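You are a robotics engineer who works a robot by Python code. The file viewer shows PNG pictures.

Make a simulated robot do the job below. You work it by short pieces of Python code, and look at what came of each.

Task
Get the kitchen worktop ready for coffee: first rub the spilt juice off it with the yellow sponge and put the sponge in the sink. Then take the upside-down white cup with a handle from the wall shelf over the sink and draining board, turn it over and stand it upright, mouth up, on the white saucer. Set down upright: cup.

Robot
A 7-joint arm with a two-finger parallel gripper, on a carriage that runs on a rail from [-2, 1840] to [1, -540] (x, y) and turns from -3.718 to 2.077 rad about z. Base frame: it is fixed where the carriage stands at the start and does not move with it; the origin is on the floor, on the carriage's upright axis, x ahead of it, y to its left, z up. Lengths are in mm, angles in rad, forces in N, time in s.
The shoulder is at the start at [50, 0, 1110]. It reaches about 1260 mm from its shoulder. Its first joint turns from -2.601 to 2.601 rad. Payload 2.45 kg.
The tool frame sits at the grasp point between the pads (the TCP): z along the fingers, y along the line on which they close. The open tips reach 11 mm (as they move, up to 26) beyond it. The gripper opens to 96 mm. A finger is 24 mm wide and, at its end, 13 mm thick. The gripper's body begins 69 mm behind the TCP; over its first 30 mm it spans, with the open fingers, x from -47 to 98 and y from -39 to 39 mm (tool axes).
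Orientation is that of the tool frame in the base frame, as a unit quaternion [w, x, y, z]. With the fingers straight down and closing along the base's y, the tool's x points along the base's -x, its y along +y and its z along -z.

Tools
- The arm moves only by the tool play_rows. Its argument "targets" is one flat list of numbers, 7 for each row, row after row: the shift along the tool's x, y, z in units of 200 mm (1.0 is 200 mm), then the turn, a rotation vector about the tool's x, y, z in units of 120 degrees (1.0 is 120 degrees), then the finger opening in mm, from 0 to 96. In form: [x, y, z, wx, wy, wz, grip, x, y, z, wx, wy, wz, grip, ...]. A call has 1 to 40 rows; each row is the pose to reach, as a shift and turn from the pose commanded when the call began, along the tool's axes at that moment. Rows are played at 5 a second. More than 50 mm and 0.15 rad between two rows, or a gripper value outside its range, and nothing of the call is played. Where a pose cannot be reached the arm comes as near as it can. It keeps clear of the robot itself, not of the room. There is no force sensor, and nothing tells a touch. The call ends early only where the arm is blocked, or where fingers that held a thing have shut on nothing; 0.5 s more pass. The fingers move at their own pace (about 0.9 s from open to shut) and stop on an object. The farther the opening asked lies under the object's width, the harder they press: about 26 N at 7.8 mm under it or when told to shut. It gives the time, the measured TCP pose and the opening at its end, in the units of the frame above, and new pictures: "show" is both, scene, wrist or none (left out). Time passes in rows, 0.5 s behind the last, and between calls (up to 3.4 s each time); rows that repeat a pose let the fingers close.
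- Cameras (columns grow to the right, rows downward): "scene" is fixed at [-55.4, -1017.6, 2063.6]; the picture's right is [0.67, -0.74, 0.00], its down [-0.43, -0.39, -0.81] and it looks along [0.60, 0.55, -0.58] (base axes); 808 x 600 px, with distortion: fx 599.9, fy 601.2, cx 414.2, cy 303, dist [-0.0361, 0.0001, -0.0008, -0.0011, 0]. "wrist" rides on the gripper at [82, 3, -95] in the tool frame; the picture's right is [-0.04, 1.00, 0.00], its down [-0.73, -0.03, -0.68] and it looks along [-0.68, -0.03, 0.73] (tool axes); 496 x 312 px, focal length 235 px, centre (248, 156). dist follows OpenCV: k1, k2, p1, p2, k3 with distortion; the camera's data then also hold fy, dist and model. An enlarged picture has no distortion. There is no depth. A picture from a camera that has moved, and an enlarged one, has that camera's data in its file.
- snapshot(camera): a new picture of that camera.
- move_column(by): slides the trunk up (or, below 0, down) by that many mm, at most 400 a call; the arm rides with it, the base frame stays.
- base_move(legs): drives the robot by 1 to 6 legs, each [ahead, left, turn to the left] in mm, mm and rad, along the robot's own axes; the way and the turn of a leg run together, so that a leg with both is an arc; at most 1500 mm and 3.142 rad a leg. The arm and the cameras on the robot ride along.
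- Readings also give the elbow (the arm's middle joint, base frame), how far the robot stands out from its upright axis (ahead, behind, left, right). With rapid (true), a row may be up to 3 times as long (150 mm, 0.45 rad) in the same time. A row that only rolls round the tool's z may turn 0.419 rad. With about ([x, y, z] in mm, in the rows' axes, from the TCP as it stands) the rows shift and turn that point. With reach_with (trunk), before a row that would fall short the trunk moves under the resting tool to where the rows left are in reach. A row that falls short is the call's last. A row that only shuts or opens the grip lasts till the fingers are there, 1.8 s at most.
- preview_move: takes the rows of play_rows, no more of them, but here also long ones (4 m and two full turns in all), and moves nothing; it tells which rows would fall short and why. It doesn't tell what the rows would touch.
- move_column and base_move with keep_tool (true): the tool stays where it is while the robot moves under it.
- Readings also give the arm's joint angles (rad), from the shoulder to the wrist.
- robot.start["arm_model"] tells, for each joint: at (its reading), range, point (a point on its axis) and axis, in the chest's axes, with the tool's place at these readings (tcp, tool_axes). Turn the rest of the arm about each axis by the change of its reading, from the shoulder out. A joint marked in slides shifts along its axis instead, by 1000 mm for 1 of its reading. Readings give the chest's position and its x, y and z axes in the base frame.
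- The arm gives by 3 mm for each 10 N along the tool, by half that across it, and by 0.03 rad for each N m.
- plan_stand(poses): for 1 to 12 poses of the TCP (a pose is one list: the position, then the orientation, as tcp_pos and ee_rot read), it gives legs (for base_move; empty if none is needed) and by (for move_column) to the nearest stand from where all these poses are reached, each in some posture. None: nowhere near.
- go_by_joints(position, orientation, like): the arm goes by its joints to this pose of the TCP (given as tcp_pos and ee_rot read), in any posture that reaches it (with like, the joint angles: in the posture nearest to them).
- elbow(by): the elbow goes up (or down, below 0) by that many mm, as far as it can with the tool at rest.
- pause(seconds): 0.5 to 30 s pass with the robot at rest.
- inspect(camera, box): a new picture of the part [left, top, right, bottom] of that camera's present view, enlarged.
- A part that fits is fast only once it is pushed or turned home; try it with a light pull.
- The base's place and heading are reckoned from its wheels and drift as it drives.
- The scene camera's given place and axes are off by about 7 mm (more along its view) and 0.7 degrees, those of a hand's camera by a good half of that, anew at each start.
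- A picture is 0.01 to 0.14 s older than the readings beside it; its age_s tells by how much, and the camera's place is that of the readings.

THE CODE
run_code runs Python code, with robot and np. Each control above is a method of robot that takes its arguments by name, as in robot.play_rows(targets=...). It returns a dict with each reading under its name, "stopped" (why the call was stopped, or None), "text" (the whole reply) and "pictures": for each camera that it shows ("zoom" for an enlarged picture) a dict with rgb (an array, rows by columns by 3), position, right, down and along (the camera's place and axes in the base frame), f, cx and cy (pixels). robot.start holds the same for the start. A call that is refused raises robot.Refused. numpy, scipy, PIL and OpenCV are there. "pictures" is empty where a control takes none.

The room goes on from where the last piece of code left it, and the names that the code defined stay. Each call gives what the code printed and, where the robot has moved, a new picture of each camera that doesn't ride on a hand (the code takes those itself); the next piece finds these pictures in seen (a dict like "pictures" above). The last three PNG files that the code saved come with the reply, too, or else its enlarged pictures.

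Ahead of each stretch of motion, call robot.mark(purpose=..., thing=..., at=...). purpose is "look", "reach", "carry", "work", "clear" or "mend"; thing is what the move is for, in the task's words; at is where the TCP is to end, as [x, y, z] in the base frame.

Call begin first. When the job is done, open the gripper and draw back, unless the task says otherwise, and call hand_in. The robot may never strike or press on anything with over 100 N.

Request:
begin()

```text
The code runs in /workdir/runs/start0.
time_s: 0.0
tcp_pos: [262.2, -511.0, 999.7]
ee_rot: [0.0, 0.001, 1.0, 0.001]
opening: 96.3
joint angles: [1.176, 1.761, 0.058, 0.045, 0.0, -1.761, -1.176]
elbow: [224.7, -423.2, 1200.8]
trunk travel left (down, up): [-615.0, 95.0]
robot x, y, heading: [-1.0, 1.7, 0.0]
stands out: [311.0, 218.0, 2050.0, 750.0]
chest position: [-0.5, -0.1, 1110.6]
chest axes: [[1.0, 0.0, 0.0], [0.0, 1.0, 0.0], [0.0, 0.0, 1.0]]
at 0 s; pictures: scene
```

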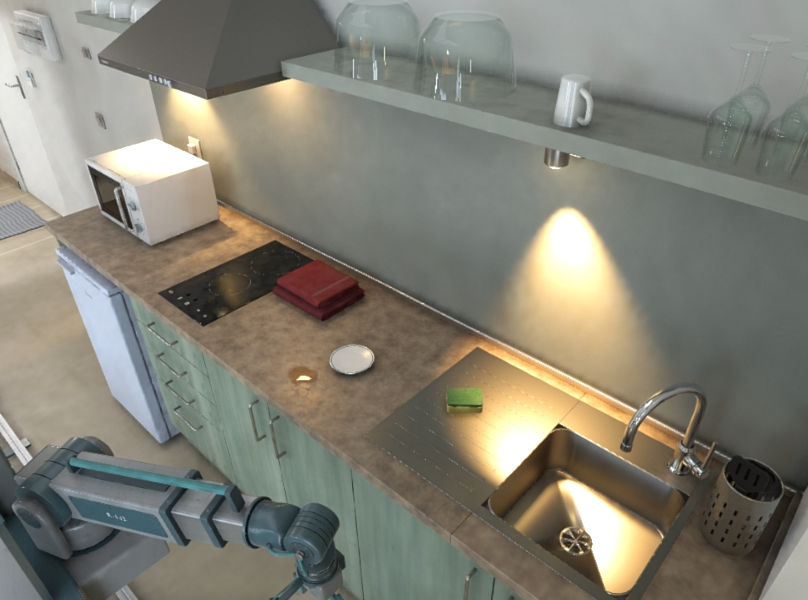

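```python
import json
s=robot.start
for k,v in s.items():
    if k!='pictures': print(k, v)
for k,p in s['pictures'].items():
    print(k,{a:b for a,b in p.items() if a!='rgb'})
r=robot.inspect(camera='scene',box=[520,50,640,140]); zc=r['pictures']['zoom']
print({a:b for a,b in zc.items() if a!='rgb'}, zc['rgb'].shape)
r=robot.inspect(camera='scene',box=[270,320,400,420]); zs=r['pictures']['zoom']
r=robot.inspect(camera='scene',box=[410,360,520,440]); zp=r['pictures']['zoom']
```

```text
stopped None
text time_s: 0.0
tcp_pos: [262.2, -511.0, 999.7]
ee_rot: [0.0, 0.001, 1.0, 0.001]
opening: 96.3
joint angles: [1.176, 1.761, 0.058, 0.045, 0.0, -1.761, -1.176]
elbow: [224.7, -423.2, 1200.8]
trunk travel left (down, up): [-615.0, 95.0]
robot x, y, heading: [-1.0, 1.7, 0.0]
stands out: [311.0, 218.0, 2050.0, 750.0]
chest position: [-0.5, -0.1, 1110.6]
chest axes: [[1.0, 0.0, 0.0], [0.0, 1.0, 0.0], [0.0, 0.0, 1.0]]
time_s 0.0
tcp_pos [262.2, -511.0, 999.7]
ee_rot [0.0, 0.001, 1.0, 0.001]
opening 96.3
joint angles [1.176, 1.761, 0.058, 0.045, 0.0, -1.761, -1.176]
elbow [224.7, -423.2, 1200.8]
trunk travel left (down, up) [-615.0, 95.0]
robot x, y, heading [-1.0, 1.7, 0.0]
stands out [311.0, 218.0, 2050.0, 750.0]
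chest position [-0.5, -0.1, 1110.6]
chest axes [[1.0, 0.0, 0.0], [0.0, 1.0, 0.0], [0.0, 0.0, 1.0]]
arm_model {'at': [1.1767, 1.76104, 0.05794, 0.04573, 0.0, -1.76104, -1.1767], 'range': [[-2.56563, 2.56563], [0.66323, 2.40855], [0.0, 0.29671], [0.0, 0.29671], [-2.86234, 2.86234], [-2.00713, 2.00713], [-3.00197, 3.00197]], 'point': [[50.0, 0.0, -130.0], [50.0, 0.0, 0.0], [200.1, -360.8, 75.2], [224.8, -420.4, 87.6], [224.8, -420.4, 87.6], [262.5, -511.0, 106.6], [262.5, -511.0, 41.6]], 'axis': [[0.0, 0.0, -1.0], [-0.9233, -0.384, 0.0], [0.3771, -0.9067, 0.1891], [0.3771, -0.9067, 0.1891], [0.3771, -0.9067, 0.1891], [-0.9233, -0.384, 0.0], [-0.0001, 0.0, -1.0]], 'slides': [False, False, True, True, False, False, False], 'tcp': [262.5, -511.0, -110.0], 'tool_axes': [[-1.0, -0.0001, 0.0001], [-0.0001, 1.0, 0.0], [-0.0001, 0.0, -1.0]]}
scene {'position': array([  -55.4, -1017.6,  2063.6]), 'right': array([ 0.6707, -0.7417,  0.    ]), 'down': array([-0.43  , -0.3888, -0.8148]), 'along': array([ 0.6043,  0.5465, -0.5797]), 'f': 599.9, 'cx': 414.2, 'cy': 303.0, 'fy': 601.2, 'dist': array([-0.0361,  0.0001, -0.0008, -0.0011,  0.    ]), 'model': 'radial', 'age_s': 0.079}
wrist {'position': array([ 180.2, -507. , 1095.4]), 'right': array([ 4.110e-02,  9.992e-01, -2.000e-04]), 'down': array([ 0.7332, -0.0299,  0.6793]), 'along': array([ 0.6788, -0.0281, -0.7338]), 'f': 234.6, 'cx': 248.0, 'cy': 156.0, 'age_s': 0.053}
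{'position': array([  -55.4, -1017.6,  2063.6]), 'right': array([ 0.6707, -0.7417,  0.    ]), 'down': array([-0.43  , -0.3888, -0.8148]), 'along': array([ 0.6043,  0.5465, -0.5797]), 'f': 3924.7, 'cx': -691.9, 'cy': 1670.2, 'age_s': 0.079} (603, 808, 3)
at 0 s; pictures: 002_zoom.png, 003_zoom.png, 004_zoom.png
```

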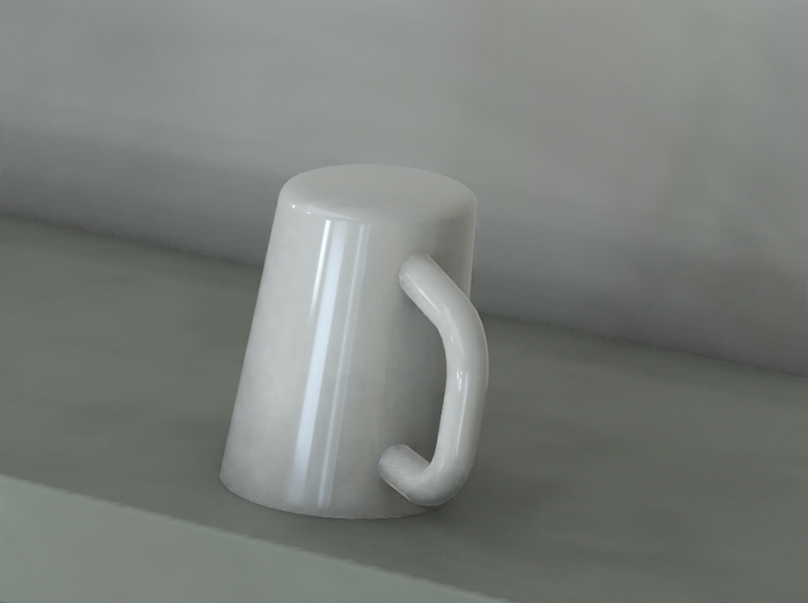

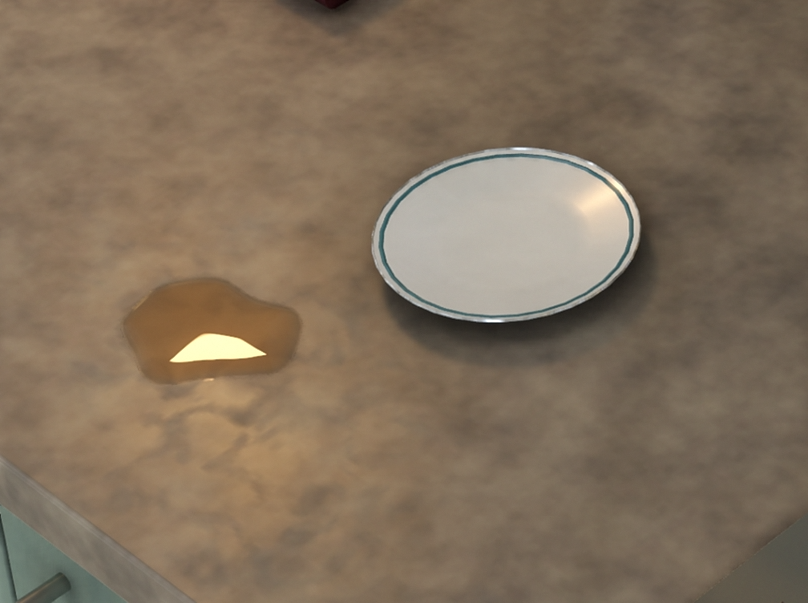

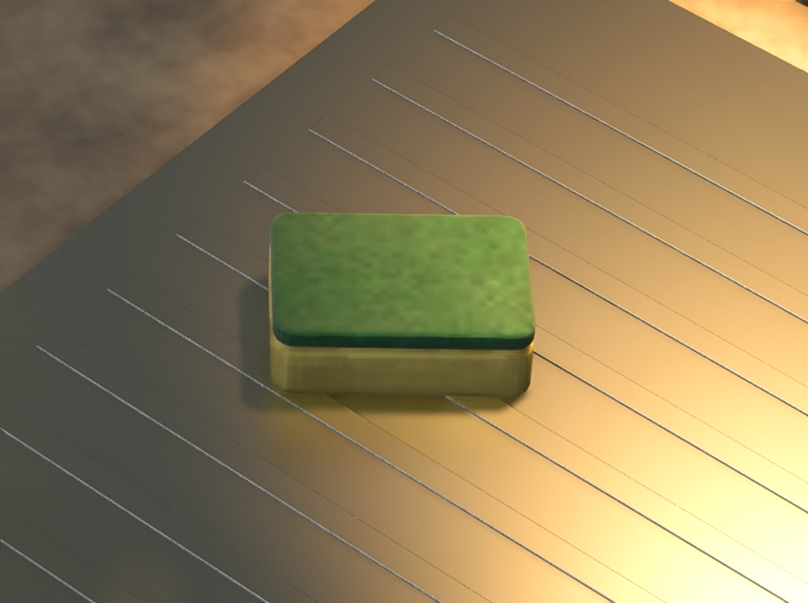

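```python
import cv2
from PIL import Image
from scipy.spatial.transform import Rotation as Rot
def save(img,name,scale=1):
    im=Image.fromarray(np.asarray(img).astype(np.uint8))
    if scale!=1: im=im.resize((int(im.width*scale),int(im.height*scale)),Image.LANCZOS)
    im.save(name)
def ray(p,u,v):
    fx=p['f']; fy=p.get('fy',fx)
    if 'dist' in p and p['dist'] is not None:
        K=np.array([[fx,0,p['cx']],[0,fy,p['cy']],[0,0,1.]])
        x,y=cv2.undistortPoints(np.array([[[u,v]]],float),K,np.array(p['dist']))[0,0]
    else: x=(u-p['cx'])/fx; y=(v-p['cy'])/fy
    d=np.array(p['along'])+x*np.array(p['right'])+y*np.array(p['down'])
    return np.array(p['position'],float),d/np.linalg.norm(d)
def hit(p,u,v,z,ax=2):
    o,d=ray(p,u,v); return o+d*(z-o[ax])/d[ax]
def proj(p,P):
    P=np.atleast_2d(P)-np.array(p['position'])
    x=P@np.array(p['right']);y=P@np.array(p['down']);z=P@np.array(p['along'])
    x=x/z;y=y/z
    if 'dist' in p and p['dist'] is not None:
        k1,k2,p1,p2,k3=p['dist'];r2=x*x+y*y
        f=1+k1*r2+k2*r2*r2+k3*r2**3
        x,y=x*f+2*p1*x*y+p2*(r2+2*x*x),y*f+p1*(r2+2*y*y)+2*p2*x*y
    return np.stack([p['cx']+p['f']*x,p['cy']+p.get('fy',p['f'])*y],-1)
def tri(*obs):
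    A=np.zeros((3,3));b=np.zeros(3);rs=[]
    for p,u,v in obs:
        o,d=ray(p,u,v);M=np.eye(3)-np.outer(d,d);A+=M;b+=M@o;rs.append((o,M))
    X=np.linalg.solve(A,b)
    return X,[round(float(np.linalg.norm(M@(X-o))),1) for o,M in rs]
np.set_printoptions(precision=3,suppress=True,linewidth=150)
S0=s['pictures']['scene'];W0=s['pictures']['wrist']
save(W0['rgb'],'w0.png',2)
save(S0['rgb'],'s0.png',2)
for z in (850,900,950):
    print(z,'sponge',hit(zp,400,275,z+30),'spill',hit(zs,210,330,z),'saucer',hit(zs,506,235,z+15),'edge',hit(S0,450,535,z),hit(S0,205,348,z),'back',hit(S0,590,388,z))
```

```text
850 sponge [ 939.052 -308.221  880.   ] spill [711.496 125.498 850.   ] saucer [848.064  55.797 865.   ] edge [ 591.392 -542.592  850.   ] [583.028 453.109 850.   ] back [1237.109 -541.667  850.   ]
900 sponge [ 897.042 -338.188  930.   ] spill [679.9    78.403 900.   ] saucer [810.375  11.02  915.   ] edge [ 564.744 -562.162  900.   ] [556.725 392.516 900.   ] back [1183.858 -561.275  900.   ]
950 sponge [ 855.032 -368.155  980.   ] spill [648.304  31.308 950.   ] saucer [772.687 -33.757 965.   ] edge [ 538.096 -581.732  950.   ] [530.422 331.923 950.   ] back [1130.607 -580.884  950.   ]
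at 0 s; pictures: w0.png, s0.png
```

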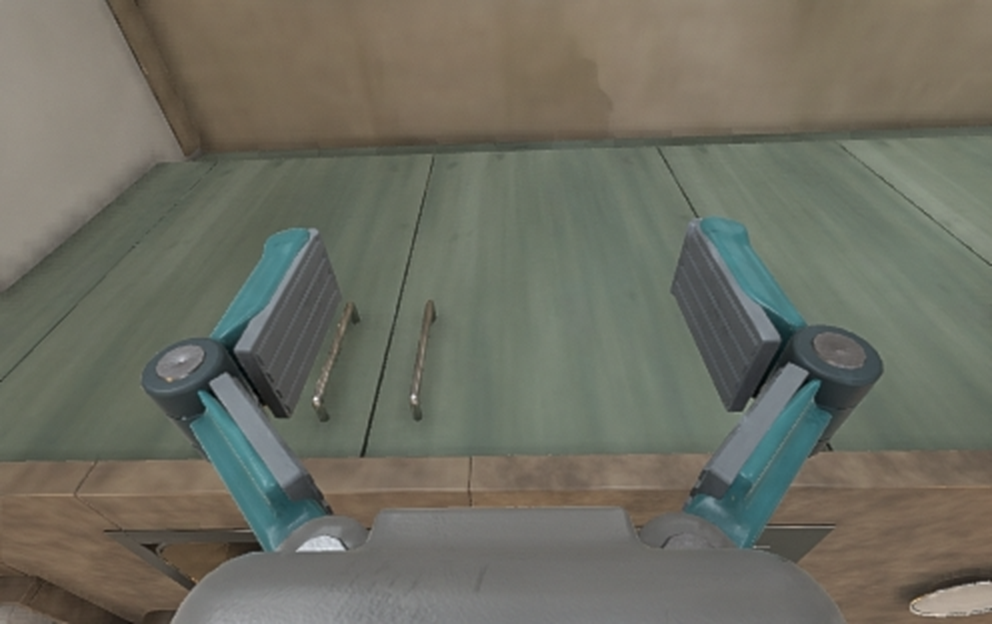

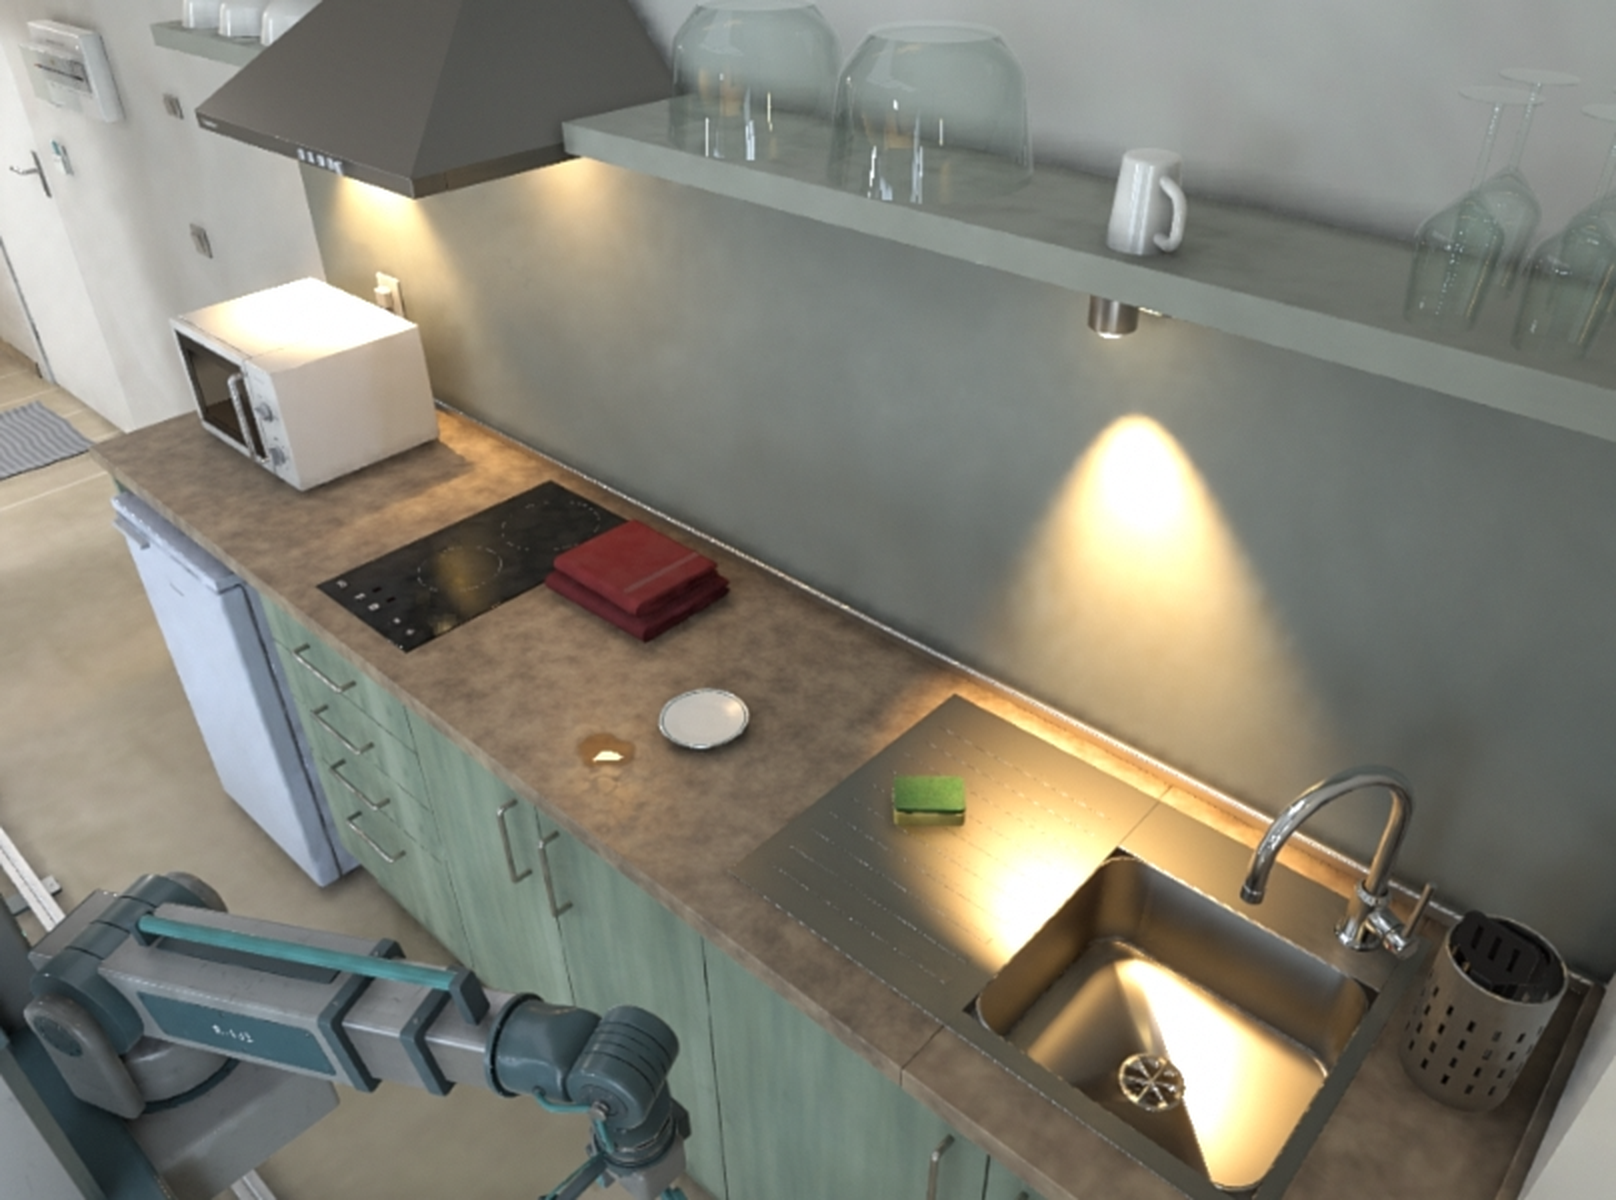

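```python
za=robot.inspect(camera='scene',box=[350,420,510,580])['pictures']['zoom']
zb=robot.inspect(camera='wrist',box=[190,140,290,262])['pictures']['zoom']
zd=robot.inspect(camera='wrist',box=[370,215,496,312])['pictures']['zoom']
```

```text
at 0 s; pictures: 005_zoom.png, 006_zoom.png, 007_zoom.png
```

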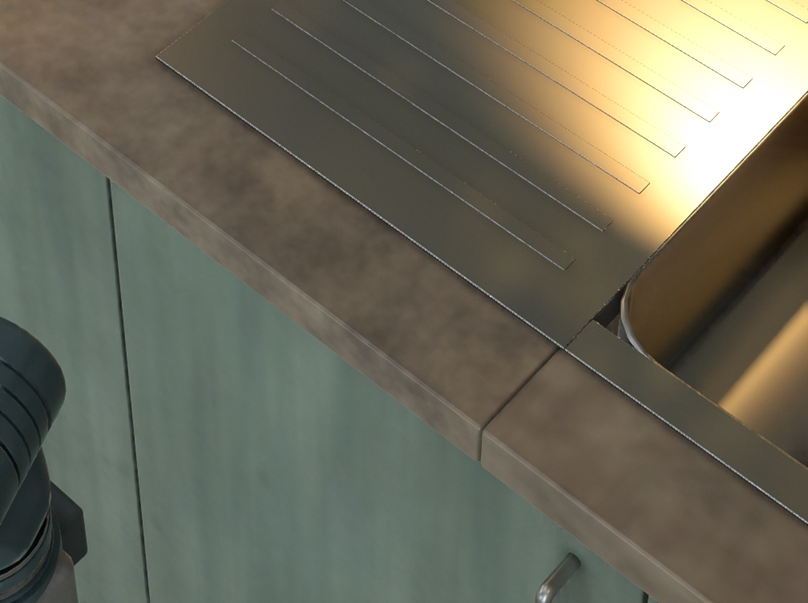

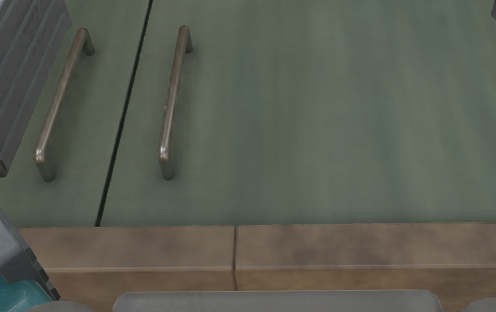

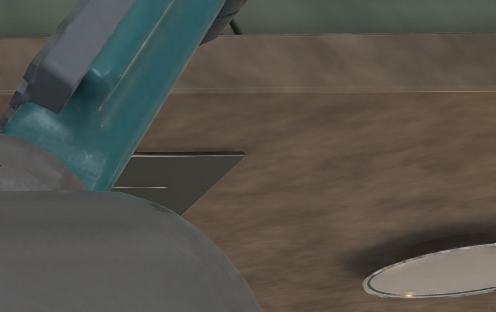

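```python
print(tri((za,482,429),(zb,234,268)))
print(tri((za,480,462),(zb,236,226)))
print(tri((za,156,57),(zd,246,154)))
print(tri((za,573,560),(zb,168,175)))
for z in (895,900,905,910):
    print(z,[hit(zp,u,v,z+31) for u,v in [(271,212),(526,216),(536,338),(271,334)]])
    print('  bottom',[hit(zp,u,v,z+2) for u,v in [(273,392),(530,397)]])
```

```text
(array([ 575.141, -553.195,  893.348]), [7.2, 7.2])
(array([ 575.222, -553.287,  860.724]), [7.6, 7.6])
(array([ 630.698, -217.683,  911.142]), [5.4, 5.4])
(array([ 594.97 , -613.712,  800.221]), [7.6, 7.6])
895 [array([ 894.323, -279.492,  926.   ]), array([ 956.392, -351.329,  926.   ]), array([ 907.979, -392.129,  926.   ]), array([ 845.396, -319.923,  926.   ])]
  bottom [array([ 846.091, -321.486,  897.   ]), array([ 906.986, -392.557,  897.   ])]
900 [array([ 890.148, -282.736,  931.   ]), array([ 951.945, -354.257,  931.   ]), array([ 903.745, -394.878,  931.   ]), array([ 841.437, -322.99 ,  931.   ])]
  bottom [array([ 842.227, -324.47 ,  902.   ]), array([ 902.861, -395.236,  902.   ])]
905 [array([ 885.974, -285.98 ,  936.   ]), array([ 947.498, -357.186,  936.   ]), array([ 899.511, -397.628,  936.   ]), array([ 837.478, -326.056,  936.   ])]
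  bottom [array([ 838.363, -327.453,  907.   ]), array([ 898.736, -397.915,  907.   ])]
910 [array([ 881.8  , -289.224,  941.   ]), array([ 943.05 , -360.114,  941.   ]), array([ 895.276, -400.377,  941.   ]), array([ 833.519, -329.122,  941.   ])]
  bottom [array([ 834.5  , -330.437,  912.   ]), array([ 894.611, -400.594,  912.   ])]
at 0 s; pictures: none, as the robot has not moved
```

```python
for xw in (1170,1185,1200):
    a=hit(zc,0,212,xw,0);b=hit(zc,808,378,xw,0)
    z=(a[2]+b[2])/2
    print(xw,a,b,'front',hit(zc,0,476,z),hit(zc,505,601,z),'cup L/R/front',hit(zc,220,478,z),hit(zc,455,490,z),hit(zc,340,518,z))
print('sink',[hit(S0,u/2,v/2,902) for u,v in [(965,1010),(1118,848),(1382,992),(1235,1210)]])
print('drain',[hit(S0,1152/2,1082/2,z) for z in (700,740,780)])
print('tap base',hit(S0,1360/2,940/2,902),'tip',[hit(S0,1250/2,897/2,z) for z in (1050,1100,1150)])
print('saucer',[hit(zs,u,v,918) for u,v in [(372,243),(641,228),(520,147),(490,323)]])
print('spill',[hit(zs,u,v,900) for u,v in [(124,325),(160,286),(210,277),(250,297),(297,313),(295,355),(270,373),(160,383)]])
z1=robot.inspect(camera='scene',box=[460,360,808,600])['pictures']['zoom']
z2=robot.inspect(camera='scene',box=[400,0,808,260])['pictures']['zoom']
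z3=robot.inspect(camera='scene',box=[0,400,400,600])['pictures']['zoom']
```

```text
1170 [1170.    -239.56  1678.933] [1170.    -539.45  1682.812] front [ 929.041 -401.536 1680.872] [ 935.304 -561.583 1680.872] cup L/R/front [ 970.874 -450.435 1680.872] [1007.656 -506.803 1680.872] [ 963.968 -494.213 1680.872]
1185 [1185.    -230.036 1674.224] [1185.    -533.597 1678.151] front [ 941.091 -393.995 1676.187] [ 947.432 -556.001 1676.187] cup L/R/front [ 983.436 -443.493 1676.187] [1020.668 -500.551 1676.187] [ 976.446 -487.806 1676.187]
1200 [1200.    -220.512 1669.515] [1200.    -527.744 1673.49 ] front [ 953.141 -386.453 1671.502] [ 959.559 -550.419 1671.502] cup L/R/front [ 995.999 -436.55  1671.502] [1033.681 -494.298 1671.502] [ 988.924 -481.4   1671.502]
sink [array([ 672.594, -569.13 ,  902.   ]), array([1005.614, -568.311,  902.   ]), array([1014.316, -917.519,  902.   ]), array([ 663.222, -909.689,  902.   ])]
drain [array([ 870.914, -733.294,  700.   ]), array([ 843.741, -741.634,  740.   ]), array([ 816.569, -749.974,  780.   ])]
tap base [1070.801 -867.598  902.   ] tip [array([ 904.108, -771.861, 1050.   ]), array([ 856.776, -783.983, 1100.   ]), array([ 809.444, -796.105, 1150.   ])]
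saucer [array([760.684,  52.004, 918.   ]), array([855.609, -36.466, 918.   ]), array([858.684,  52.296, 918.   ]), array([759.889, -32.345, 918.   ])]
spill [array([654.639, 111.588, 900.   ]), array([683.786, 120.915, 900.   ]), array([704.177, 108.112, 900.   ]), array([707.832,  82.49 , 900.   ]), array([715.539,  56.912, 900.   ]), array([695.668,  34.976, 900.   ]), array([679.717,  34.167, 900.   ]), array([640.772,  67.08 , 900.   ])]
at 0 s; pictures: 008_zoom.png, 009_zoom.png, 010_zoom.png
```

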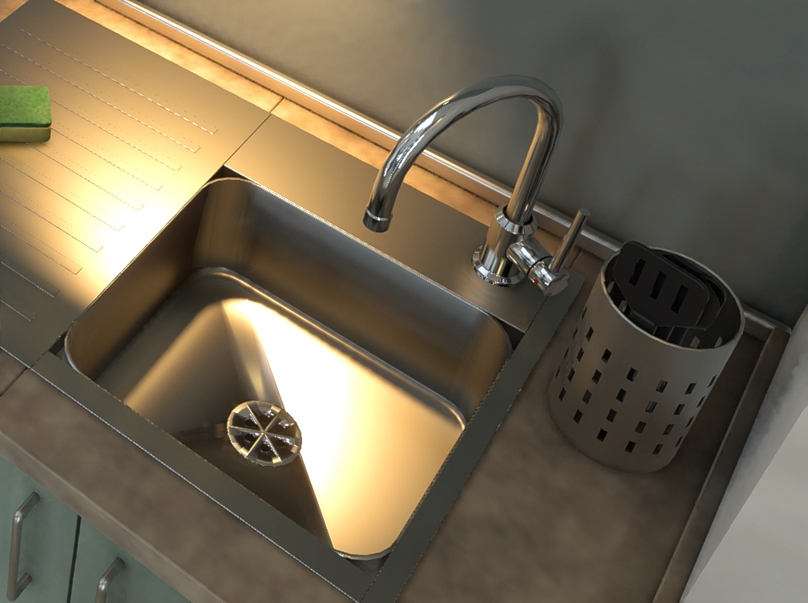

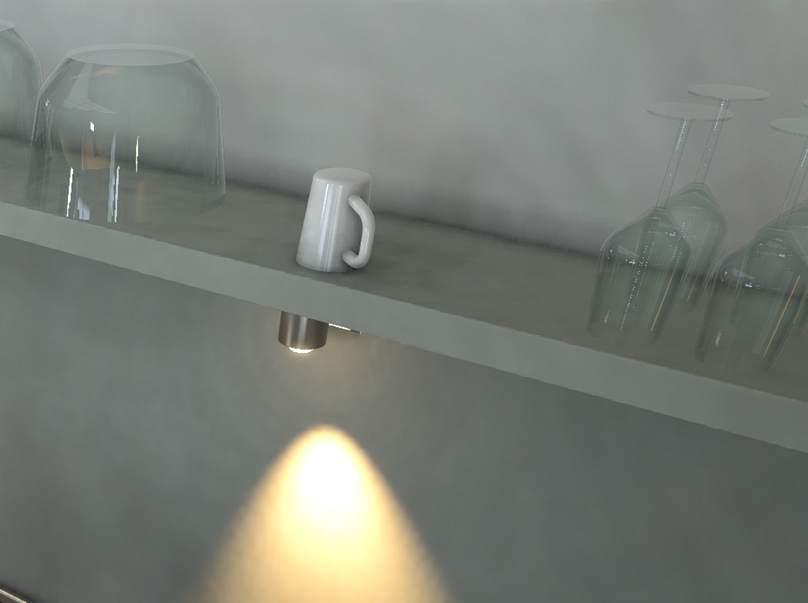

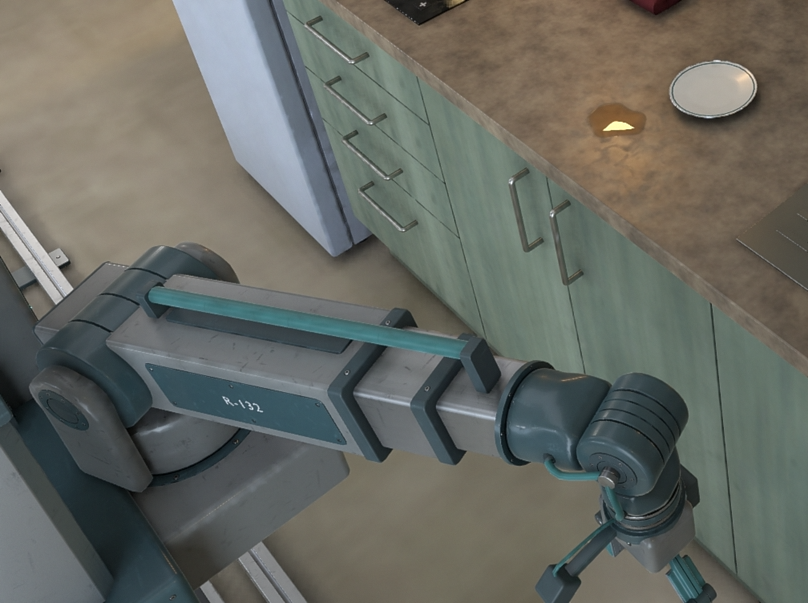

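```python
from scipy.optimize import least_squares
ZS=1676.
def circ(c,r,z,n=360):
    t=np.linspace(0,2*np.pi,n);return np.stack([c[0]+r*np.cos(t),c[1]+r*np.sin(t),np.full(n,z)],1)
crop=zc['rgb'][140:540,190:520].astype(float)
crop=np.clip((crop-50)*1.9,0,255)
save(crop,'c.png',3)
```

```text
at 0 s; pictures: c.png
```

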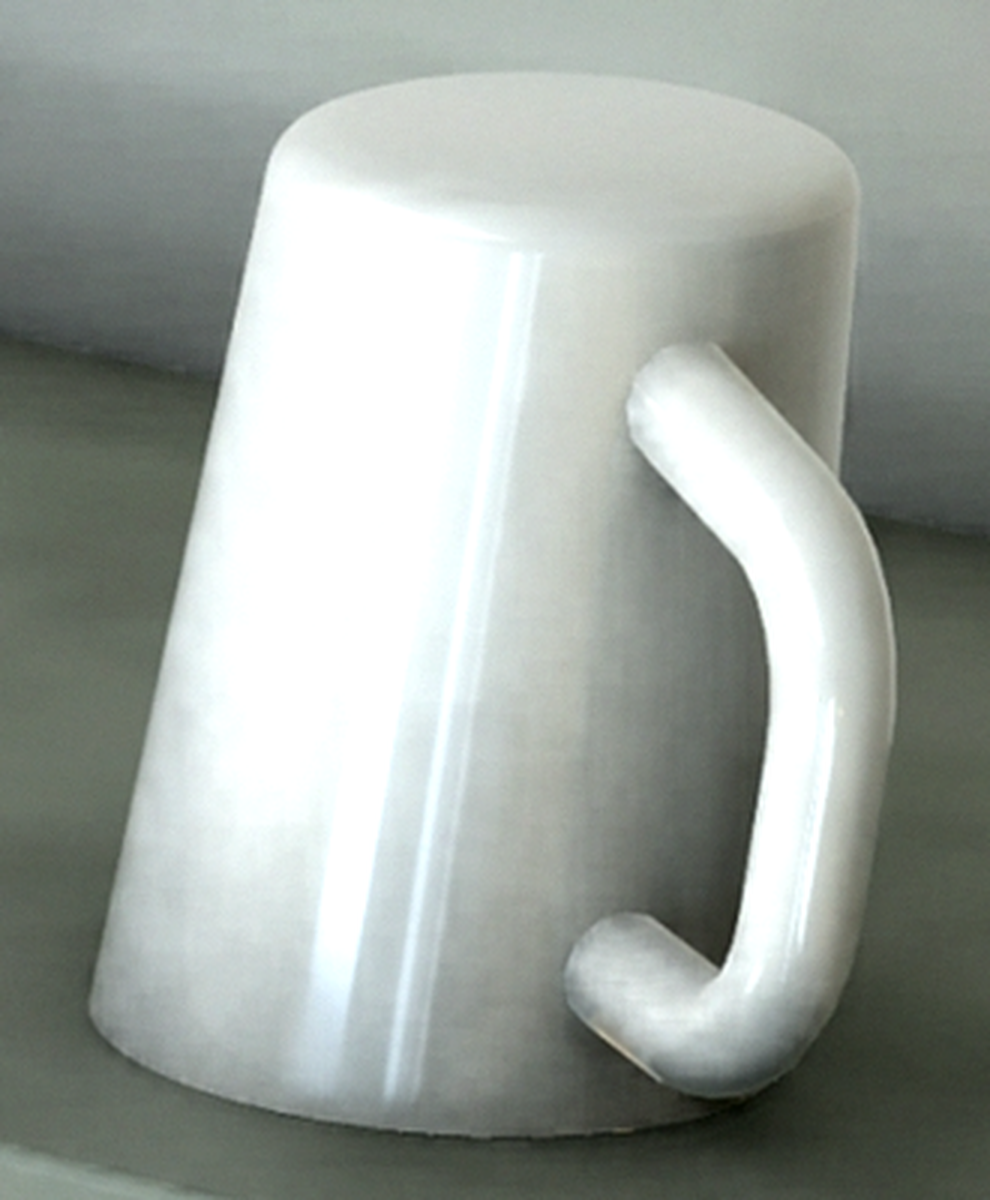

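```python
def c2z(u,v): return (190+u/3,140+v/3)
outl=[c2z(*p) for p in [(90,1010),(130,1065),(250,1110),(400,1133),(520,1137),(650,1128),(740,1100),(130,810),(180,570),(230,345),(262,200),(859,210),(849,350),(841,470),(340,103),(440,78),(540,72),(660,82),(780,112)]]
from scipy.spatial import ConvexHull
def cup_pts(x,y,r0,r1,H,z0): return np.vstack([circ((x,y),r0,z0),circ((x,y),r1,z0+H-4),circ((x,y),r1-1.3,z0+H-1.2),circ((x,y),r1-4,z0+H)])
def sd(p,P,pts):
    h=ConvexHull(proj(p,P));return (np.array(pts)@h.equations[:,:2].T+h.equations[:,2]).max(1)
f=least_squares(lambda q:sd(zc,cup_pts(*q,ZS),outl),[1002,-472,35,29,95]);print(f.x,f.fun)
cx_,cy_,r0,r1,H=f.x
def on_cone(p,u,v):
    o,d=ray(p,u,v);t=np.arange(1000,1500,.05);P=o+t[:,None]*d
    rr=np.hypot(P[:,0]-cx_,P[:,1]-cy_)-(r0+(r1-r0)*(P[:,2]-ZS)/(H-4))
    P=P[np.argmax(rr<0)];return np.degrees(np.arctan2(P[1]-cy_,P[0]-cx_)),P[2]-ZS
print(on_cone(zc,*c2z(682,398)),on_cone(zc,*c2z(622,975)),on_cone(zc,*c2z(626,405)),on_cone(zc,*c2z(565,980)))
for az in (-125,-129):
  n=np.array([-np.sin(np.radians(az)),np.cos(np.radians(az)),0])
  for u,v in [(800,530),(832,680),(800,930),(735,1040)]:
    o,d=ray(zc,*c2z(u,v));P=o+d*((np.array([cx_,cy_,0])-o)@n)/(d@n);print(az,np.hypot(P[0]-cx_,P[1]-cy_),P[2]-ZS)
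# shelf edge direction
print(hit(z2,0,200,ZS),hit(z2,808,402,ZS),hit(S0,563/2,122/2,ZS))
print('thickness',hit(z2,400,337,946,0))
```

```text
[1004.393 -470.097   33.828   27.425   84.568] [-0.516  1.867  0.837 -0.426 -0.976 -0.321 -0.76  -0.399  0.399  0.129  0.028 -0.703  0.054  0.894 -1.625 -0.436  0.451  0.596  0.841]
(np.float64(-123.98550449421212), np.float64(68.38964929202984)) (np.float64(-122.0722474200387), np.float64(15.24585108031306)) (np.float64(-134.97529782840152), np.float64(67.9876015038576)) (np.float64(-132.27145344125142), np.float64(15.121043106828665))
-125 55.27687616572737 63.97036650552582
-125 65.67684639111206 53.37896027866327
-125 67.59012677196766 30.916498403711785
-125 59.05494837398869 17.791458254099553
-129 63.424704249637344 66.55444526963265
-129 75.24459599938025 56.54493990323999
-129 77.41523827163279 34.39272830739037
-129 67.72270657444442 20.944358712313942
[ 936.259  -78.403 1676.   ] [ 962.61  -913.601 1676.   ] [ 921.429  331.274 1676.   ]
thickness [ 946.    -583.895 1644.221]
at 0 s; pictures: none, as the robot has not moved
```

```python
from scipy.interpolate import CubicSpline, PchipInterpolator
from scipy.spatial.transform import Slerp
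def q2R(q): return Rot.from_quat([q[1],q[2],q[3],q[0]])
def R2q(R): x,y,z,w=R.as_quat(); return [w,x,y,z]
def Rdown(yaw): return Rot.from_euler('z',yaw,degrees=True)*Rot.from_matrix(np.diag([-1.,1,-1]))
cmd={'p':np.array([262.4,-511.,1000.]),'R':Rdown(0),'g':96.}
def rows_of(poses):
    out=[]
    for p,R,g in poses:
        out+=list(cmd['R'].inv().apply(np.array(p)-cmd['p'])/200)+list((cmd['R'].inv()*R).as_rotvec()/np.radians(120))+[float(g)]
    return [float(x) for x in out]
def ease(n,ramp=3):
    v=np.array([min(1,(i+.7)/ramp,(n-i-.3)/ramp) for i in range(n)]);return np.cumsum(v)/v.sum()
def retime(fn,step=42,astep=0.125,ramp=3,nmin=2):
    t=np.linspace(0,1,400);ps=[fn(x) for x in t]
    c=[0]+[max(np.linalg.norm(b[0]-a[0])/step,(a[1].inv()*b[1]).magnitude()/astep,1e-9) for a,b in zip(ps,ps[1:])]
    c=np.cumsum(c);n=max(nmin,int(np.ceil(c[-1])))
    while np.diff(np.r_[0,ease(n,ramp)]).max()*c[-1]>1: n+=1
    return [fn(min(1,x)) for x in np.interp(ease(n,ramp)*c[-1],c,t)]
def bez(P,t):
    P=[np.array(p,float) for p in P]
    while len(P)>1: P=[a*(1-t)+b*t for a,b in zip(P,P[1:])]
    return P[0]
def path(ctrl,R=None,g=None,**k):
    R=cmd['R'] if R is None else R; g=cmd['g'] if g is None else g
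    sl=Slerp([0,1],Rot.concatenate([cmd['R'],R]));P=[cmd['p']]+list(ctrl)
    return retime(lambda t:(bez(P,t),sl(t),g),**k)
def brief(r):
    for k in ('stopped','time_s','tcp_pos','ee_rot','opening','joint angles','chest position','robot x, y, heading'): print(k,r.get(k))
def play(poses,show='none'):
    global last
    last=robot.play_rows(targets=rows_of(poses),show=show)
    cmd['p'],cmd['R'],cmd['g']=np.array(poses[-1][0],float),poses[-1][1],poses[-1][2]
    brief(last);print('err',np.array(last['tcp_pos'])-cmd['p'],np.degrees((q2R(last['ee_rot'])*cmd['R'].inv()).as_rotvec()))
    return last
def prev(poses): print(len(poses),robot.preview_move(targets=rows_of(poses))['text'])
ps=path([[520,-440,1090],[880,-343,1110],[897,-339,1010]],Rdown(-49))
prev(ps)
robot.mark(purpose='reach',thing='yellow sponge',at=[897,-339,932])
r=play(ps,'both');W1=r['pictures']['wrist'];T1=(np.array(r['tcp_pos']),q2R(r['ee_rot']))
save(W1['rgb'],'w1.png',3)
```

```text
20 every row is in reach
stopped None
time_s 4.6
tcp_pos [896.8, -338.5, 1010.5]
ee_rot [-0.002, 0.416, 0.909, -0.002]
opening 96.3
joint angles [0.38, 1.698, 0.236, 0.225, -0.002, -1.703, 0.476]
chest position [-0.5, -0.1, 1110.6]
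robot x, y, heading [-1.0, 1.7, 0.0]
err [-0.2  0.5  0.5] [-0.114  0.304 -0.182]
at 5 s; pictures: scene, w1.png
```

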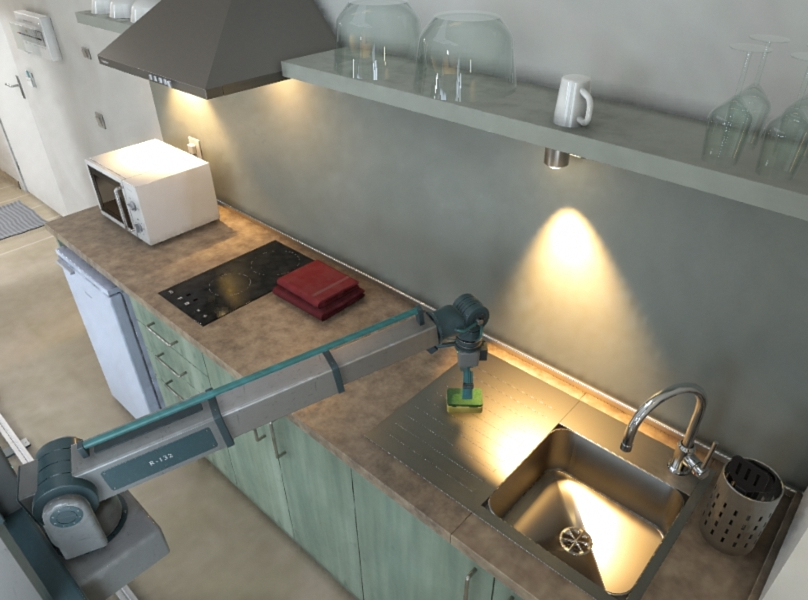

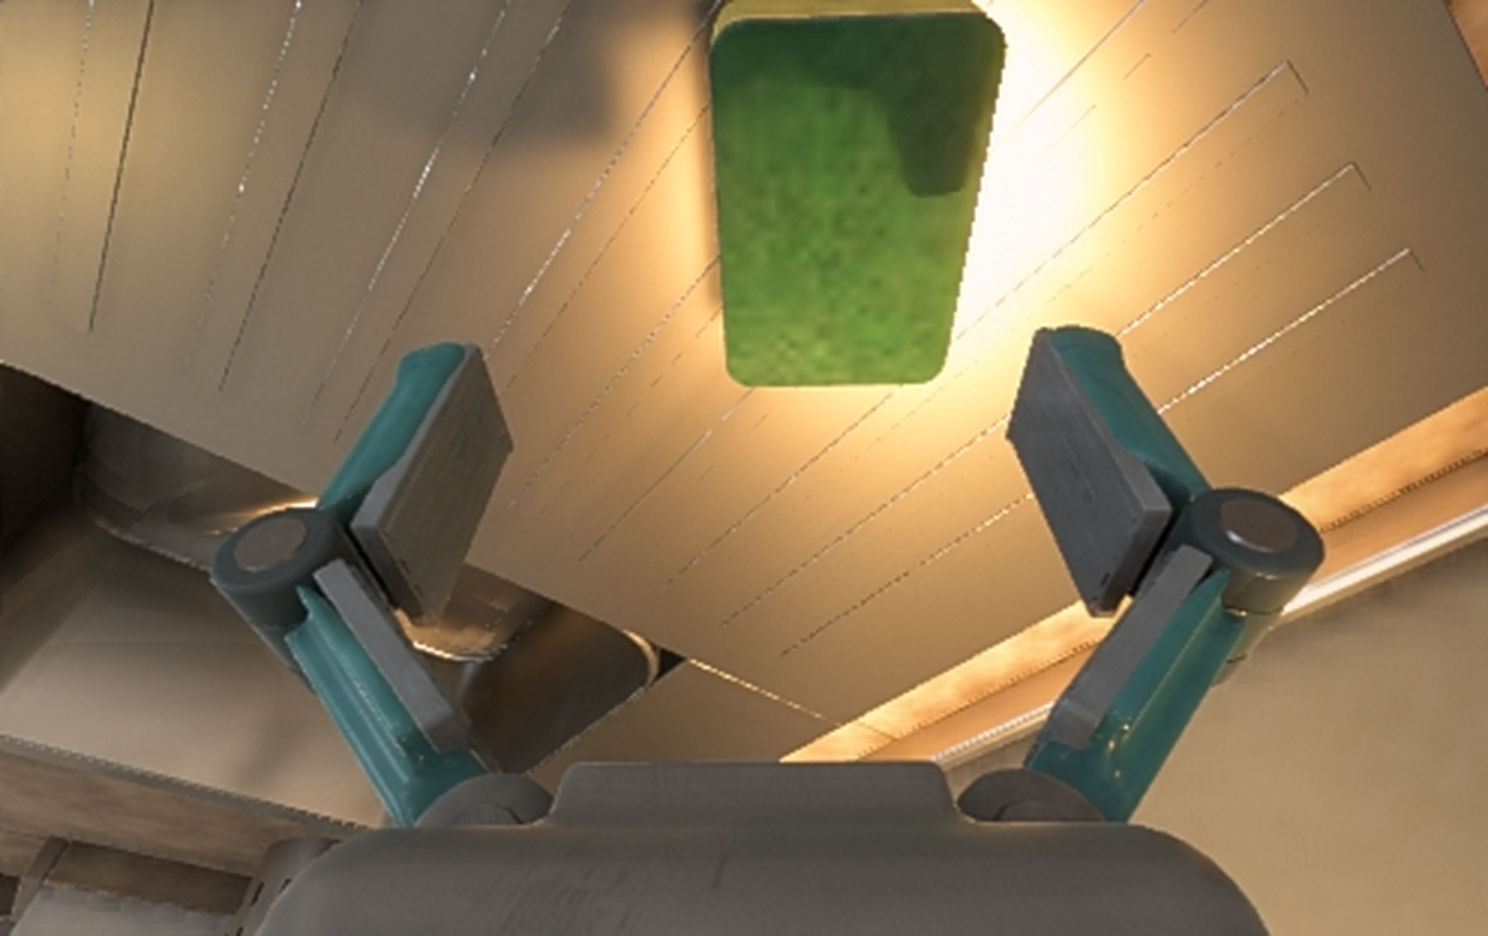

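```python
zh=robot.inspect(camera='scene',box=[390,285,550,415])['pictures']['zoom']
def toolpts(T,P): return T[0]+T[1].apply(np.array(P,float))
def draw(p,P,name,scale=2,col=(255,0,0),rad=2):
    im=cv2.resize(np.ascontiguousarray(p['rgb']).astype(np.uint8),None,fx=scale,fy=scale,interpolation=cv2.INTER_CUBIC)
    for u,v in proj(p,P): cv2.circle(im,(int(round(u*scale)),int(round(v*scale))),rad,col,-1)
    save(im,name)
tips=[[12,48,11],[-12,48,11],[12,-48,11],[-12,-48,11]]
draw(zh,toolpts(T1,tips+[[82,3,-95],[0,0,-216.6],[0,0,-151.6]]),'h.png')
print(proj(W1,toolpts(T1,tips))*3)
for a,b in [((271,212),(1010,10)),((526,216),(940,382)),((536,338),(729,387)),((271,334),(708,19))]:
    print(tri((zp,*a),(W1,b[0]/3,b[1]/3)),hit(W1,b[0]/3,b[1]/3,931))
print(tri((z1,224,165),(W1,688/3,659/3)),hit(W1,688/3,659/3,902),hit(z1,224,165,902))
print(tri((z1,271,113),(W1,842/3,725/3)),hit(W1,842/3,725/3,902),hit(z1,271,113,902))
```

```text
[[1023.255  342.959]
 [ 995.574  446.333]
 [ 480.59   362.47 ]
 [ 515.663  461.804]]
(array([ 918.048, -261.691,  898.178]), [0.5, 0.5]) [ 906.848 -264.153  931.   ]
(array([ 976.292, -341.725,  911.476]), [5.3, 5.3]) [ 968.815 -336.759  931.   ]
(array([ 923.323, -385.527,  913.935]), [4.1, 4.1]) [ 920.197 -377.939  931.   ]
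(array([ 859.917, -308.779,  907.752]), [0.1, 0.1]) [ 858.235 -304.903  931.   ]
(array([1027.836, -560.272,  888.596]), [5.1, 5.1]) [1022.875 -547.004  902.   ] [1008.638 -566.718  902.   ]
(array([1140.38 , -557.62 ,  891.064]), [6.0, 6.0]) [1134.929 -547.844  902.   ] [1120.947 -564.533  902.   ]
at 5 s; pictures: h.png
```

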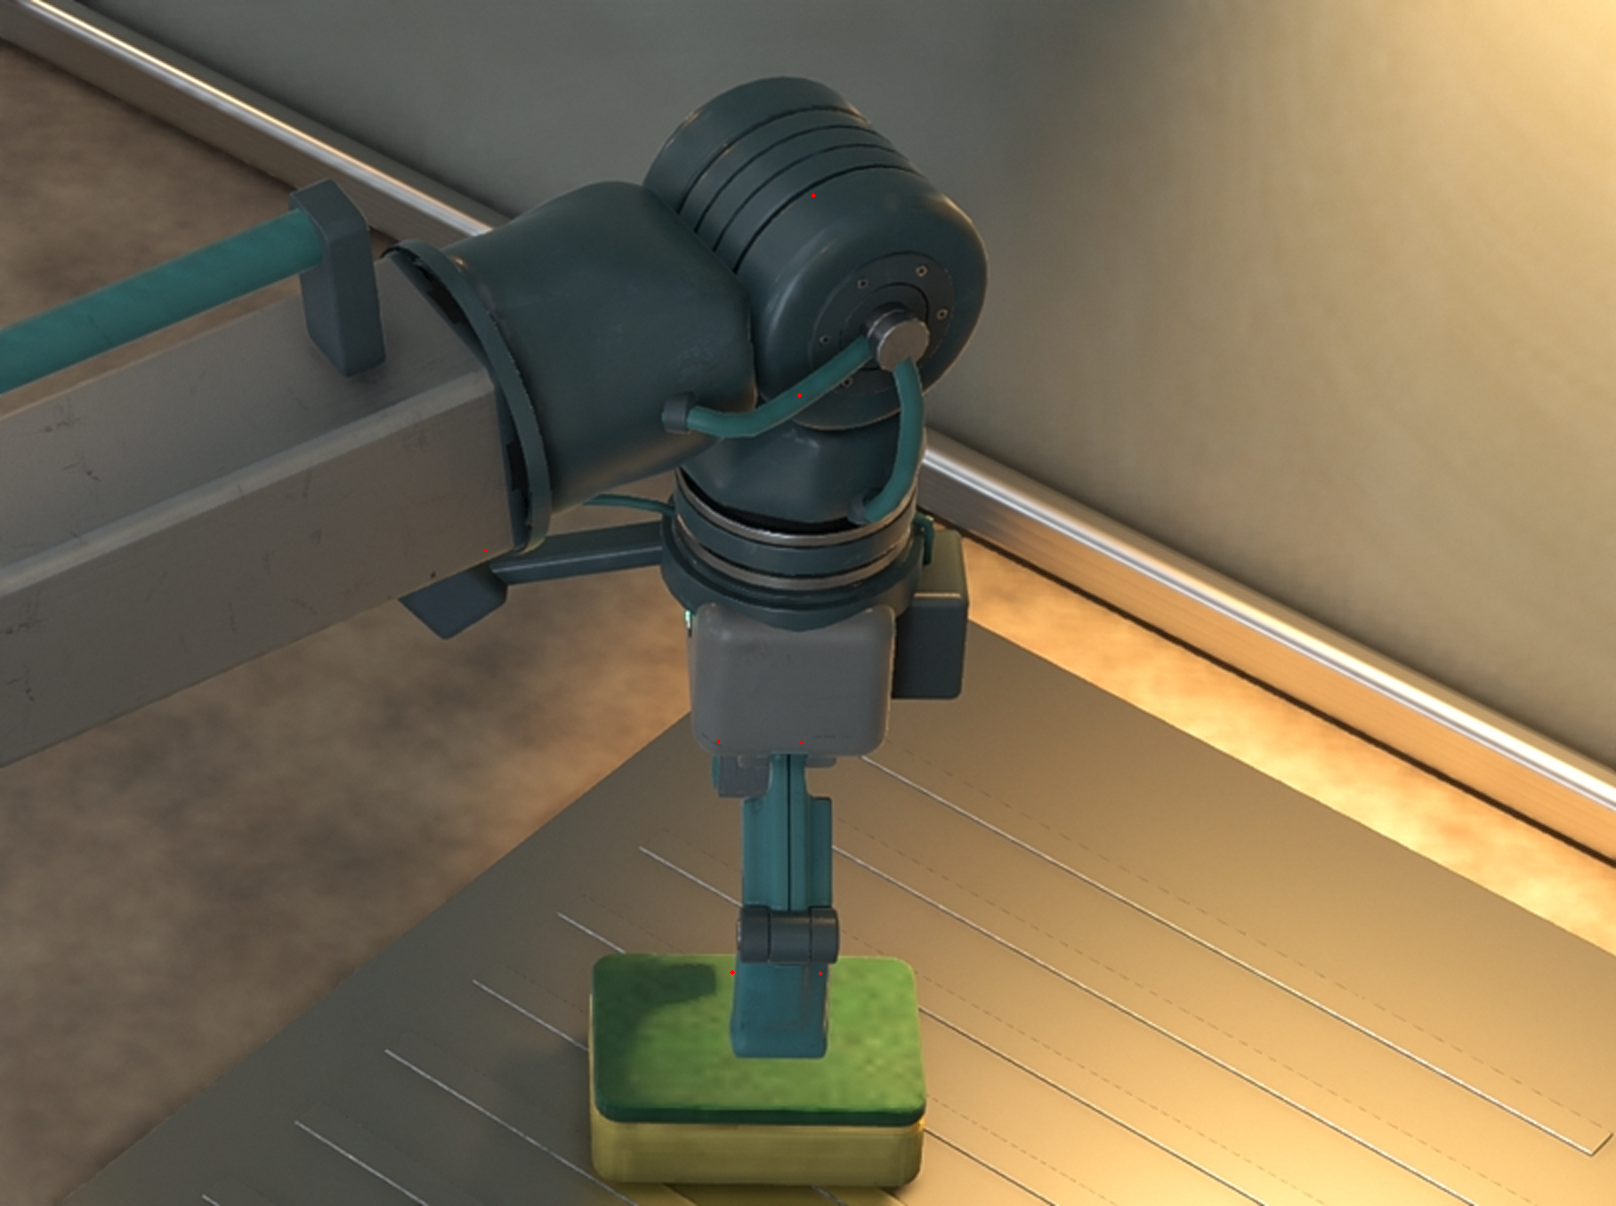

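```python
wa=robot.inspect(camera='wrist',box=[180,0,400,138])['pictures']['zoom']
wb=robot.inspect(camera='wrist',box=[60,100,250,280])['pictures']['zoom']
wc=robot.inspect(camera='wrist',box=[270,100,460,280])['pictures']['zoom']
zq=robot.inspect(camera='scene',box=[460,340,620,460])['pictures']['zoom']
save(wa['rgb'],'a.png',2);save(np.vstack([wb['rgb'],wc['rgb']]),'b.png',2);save(zq['rgb'],'c.png',2)
```

```text
at 5 s; pictures: a.png, b.png, c.png
```

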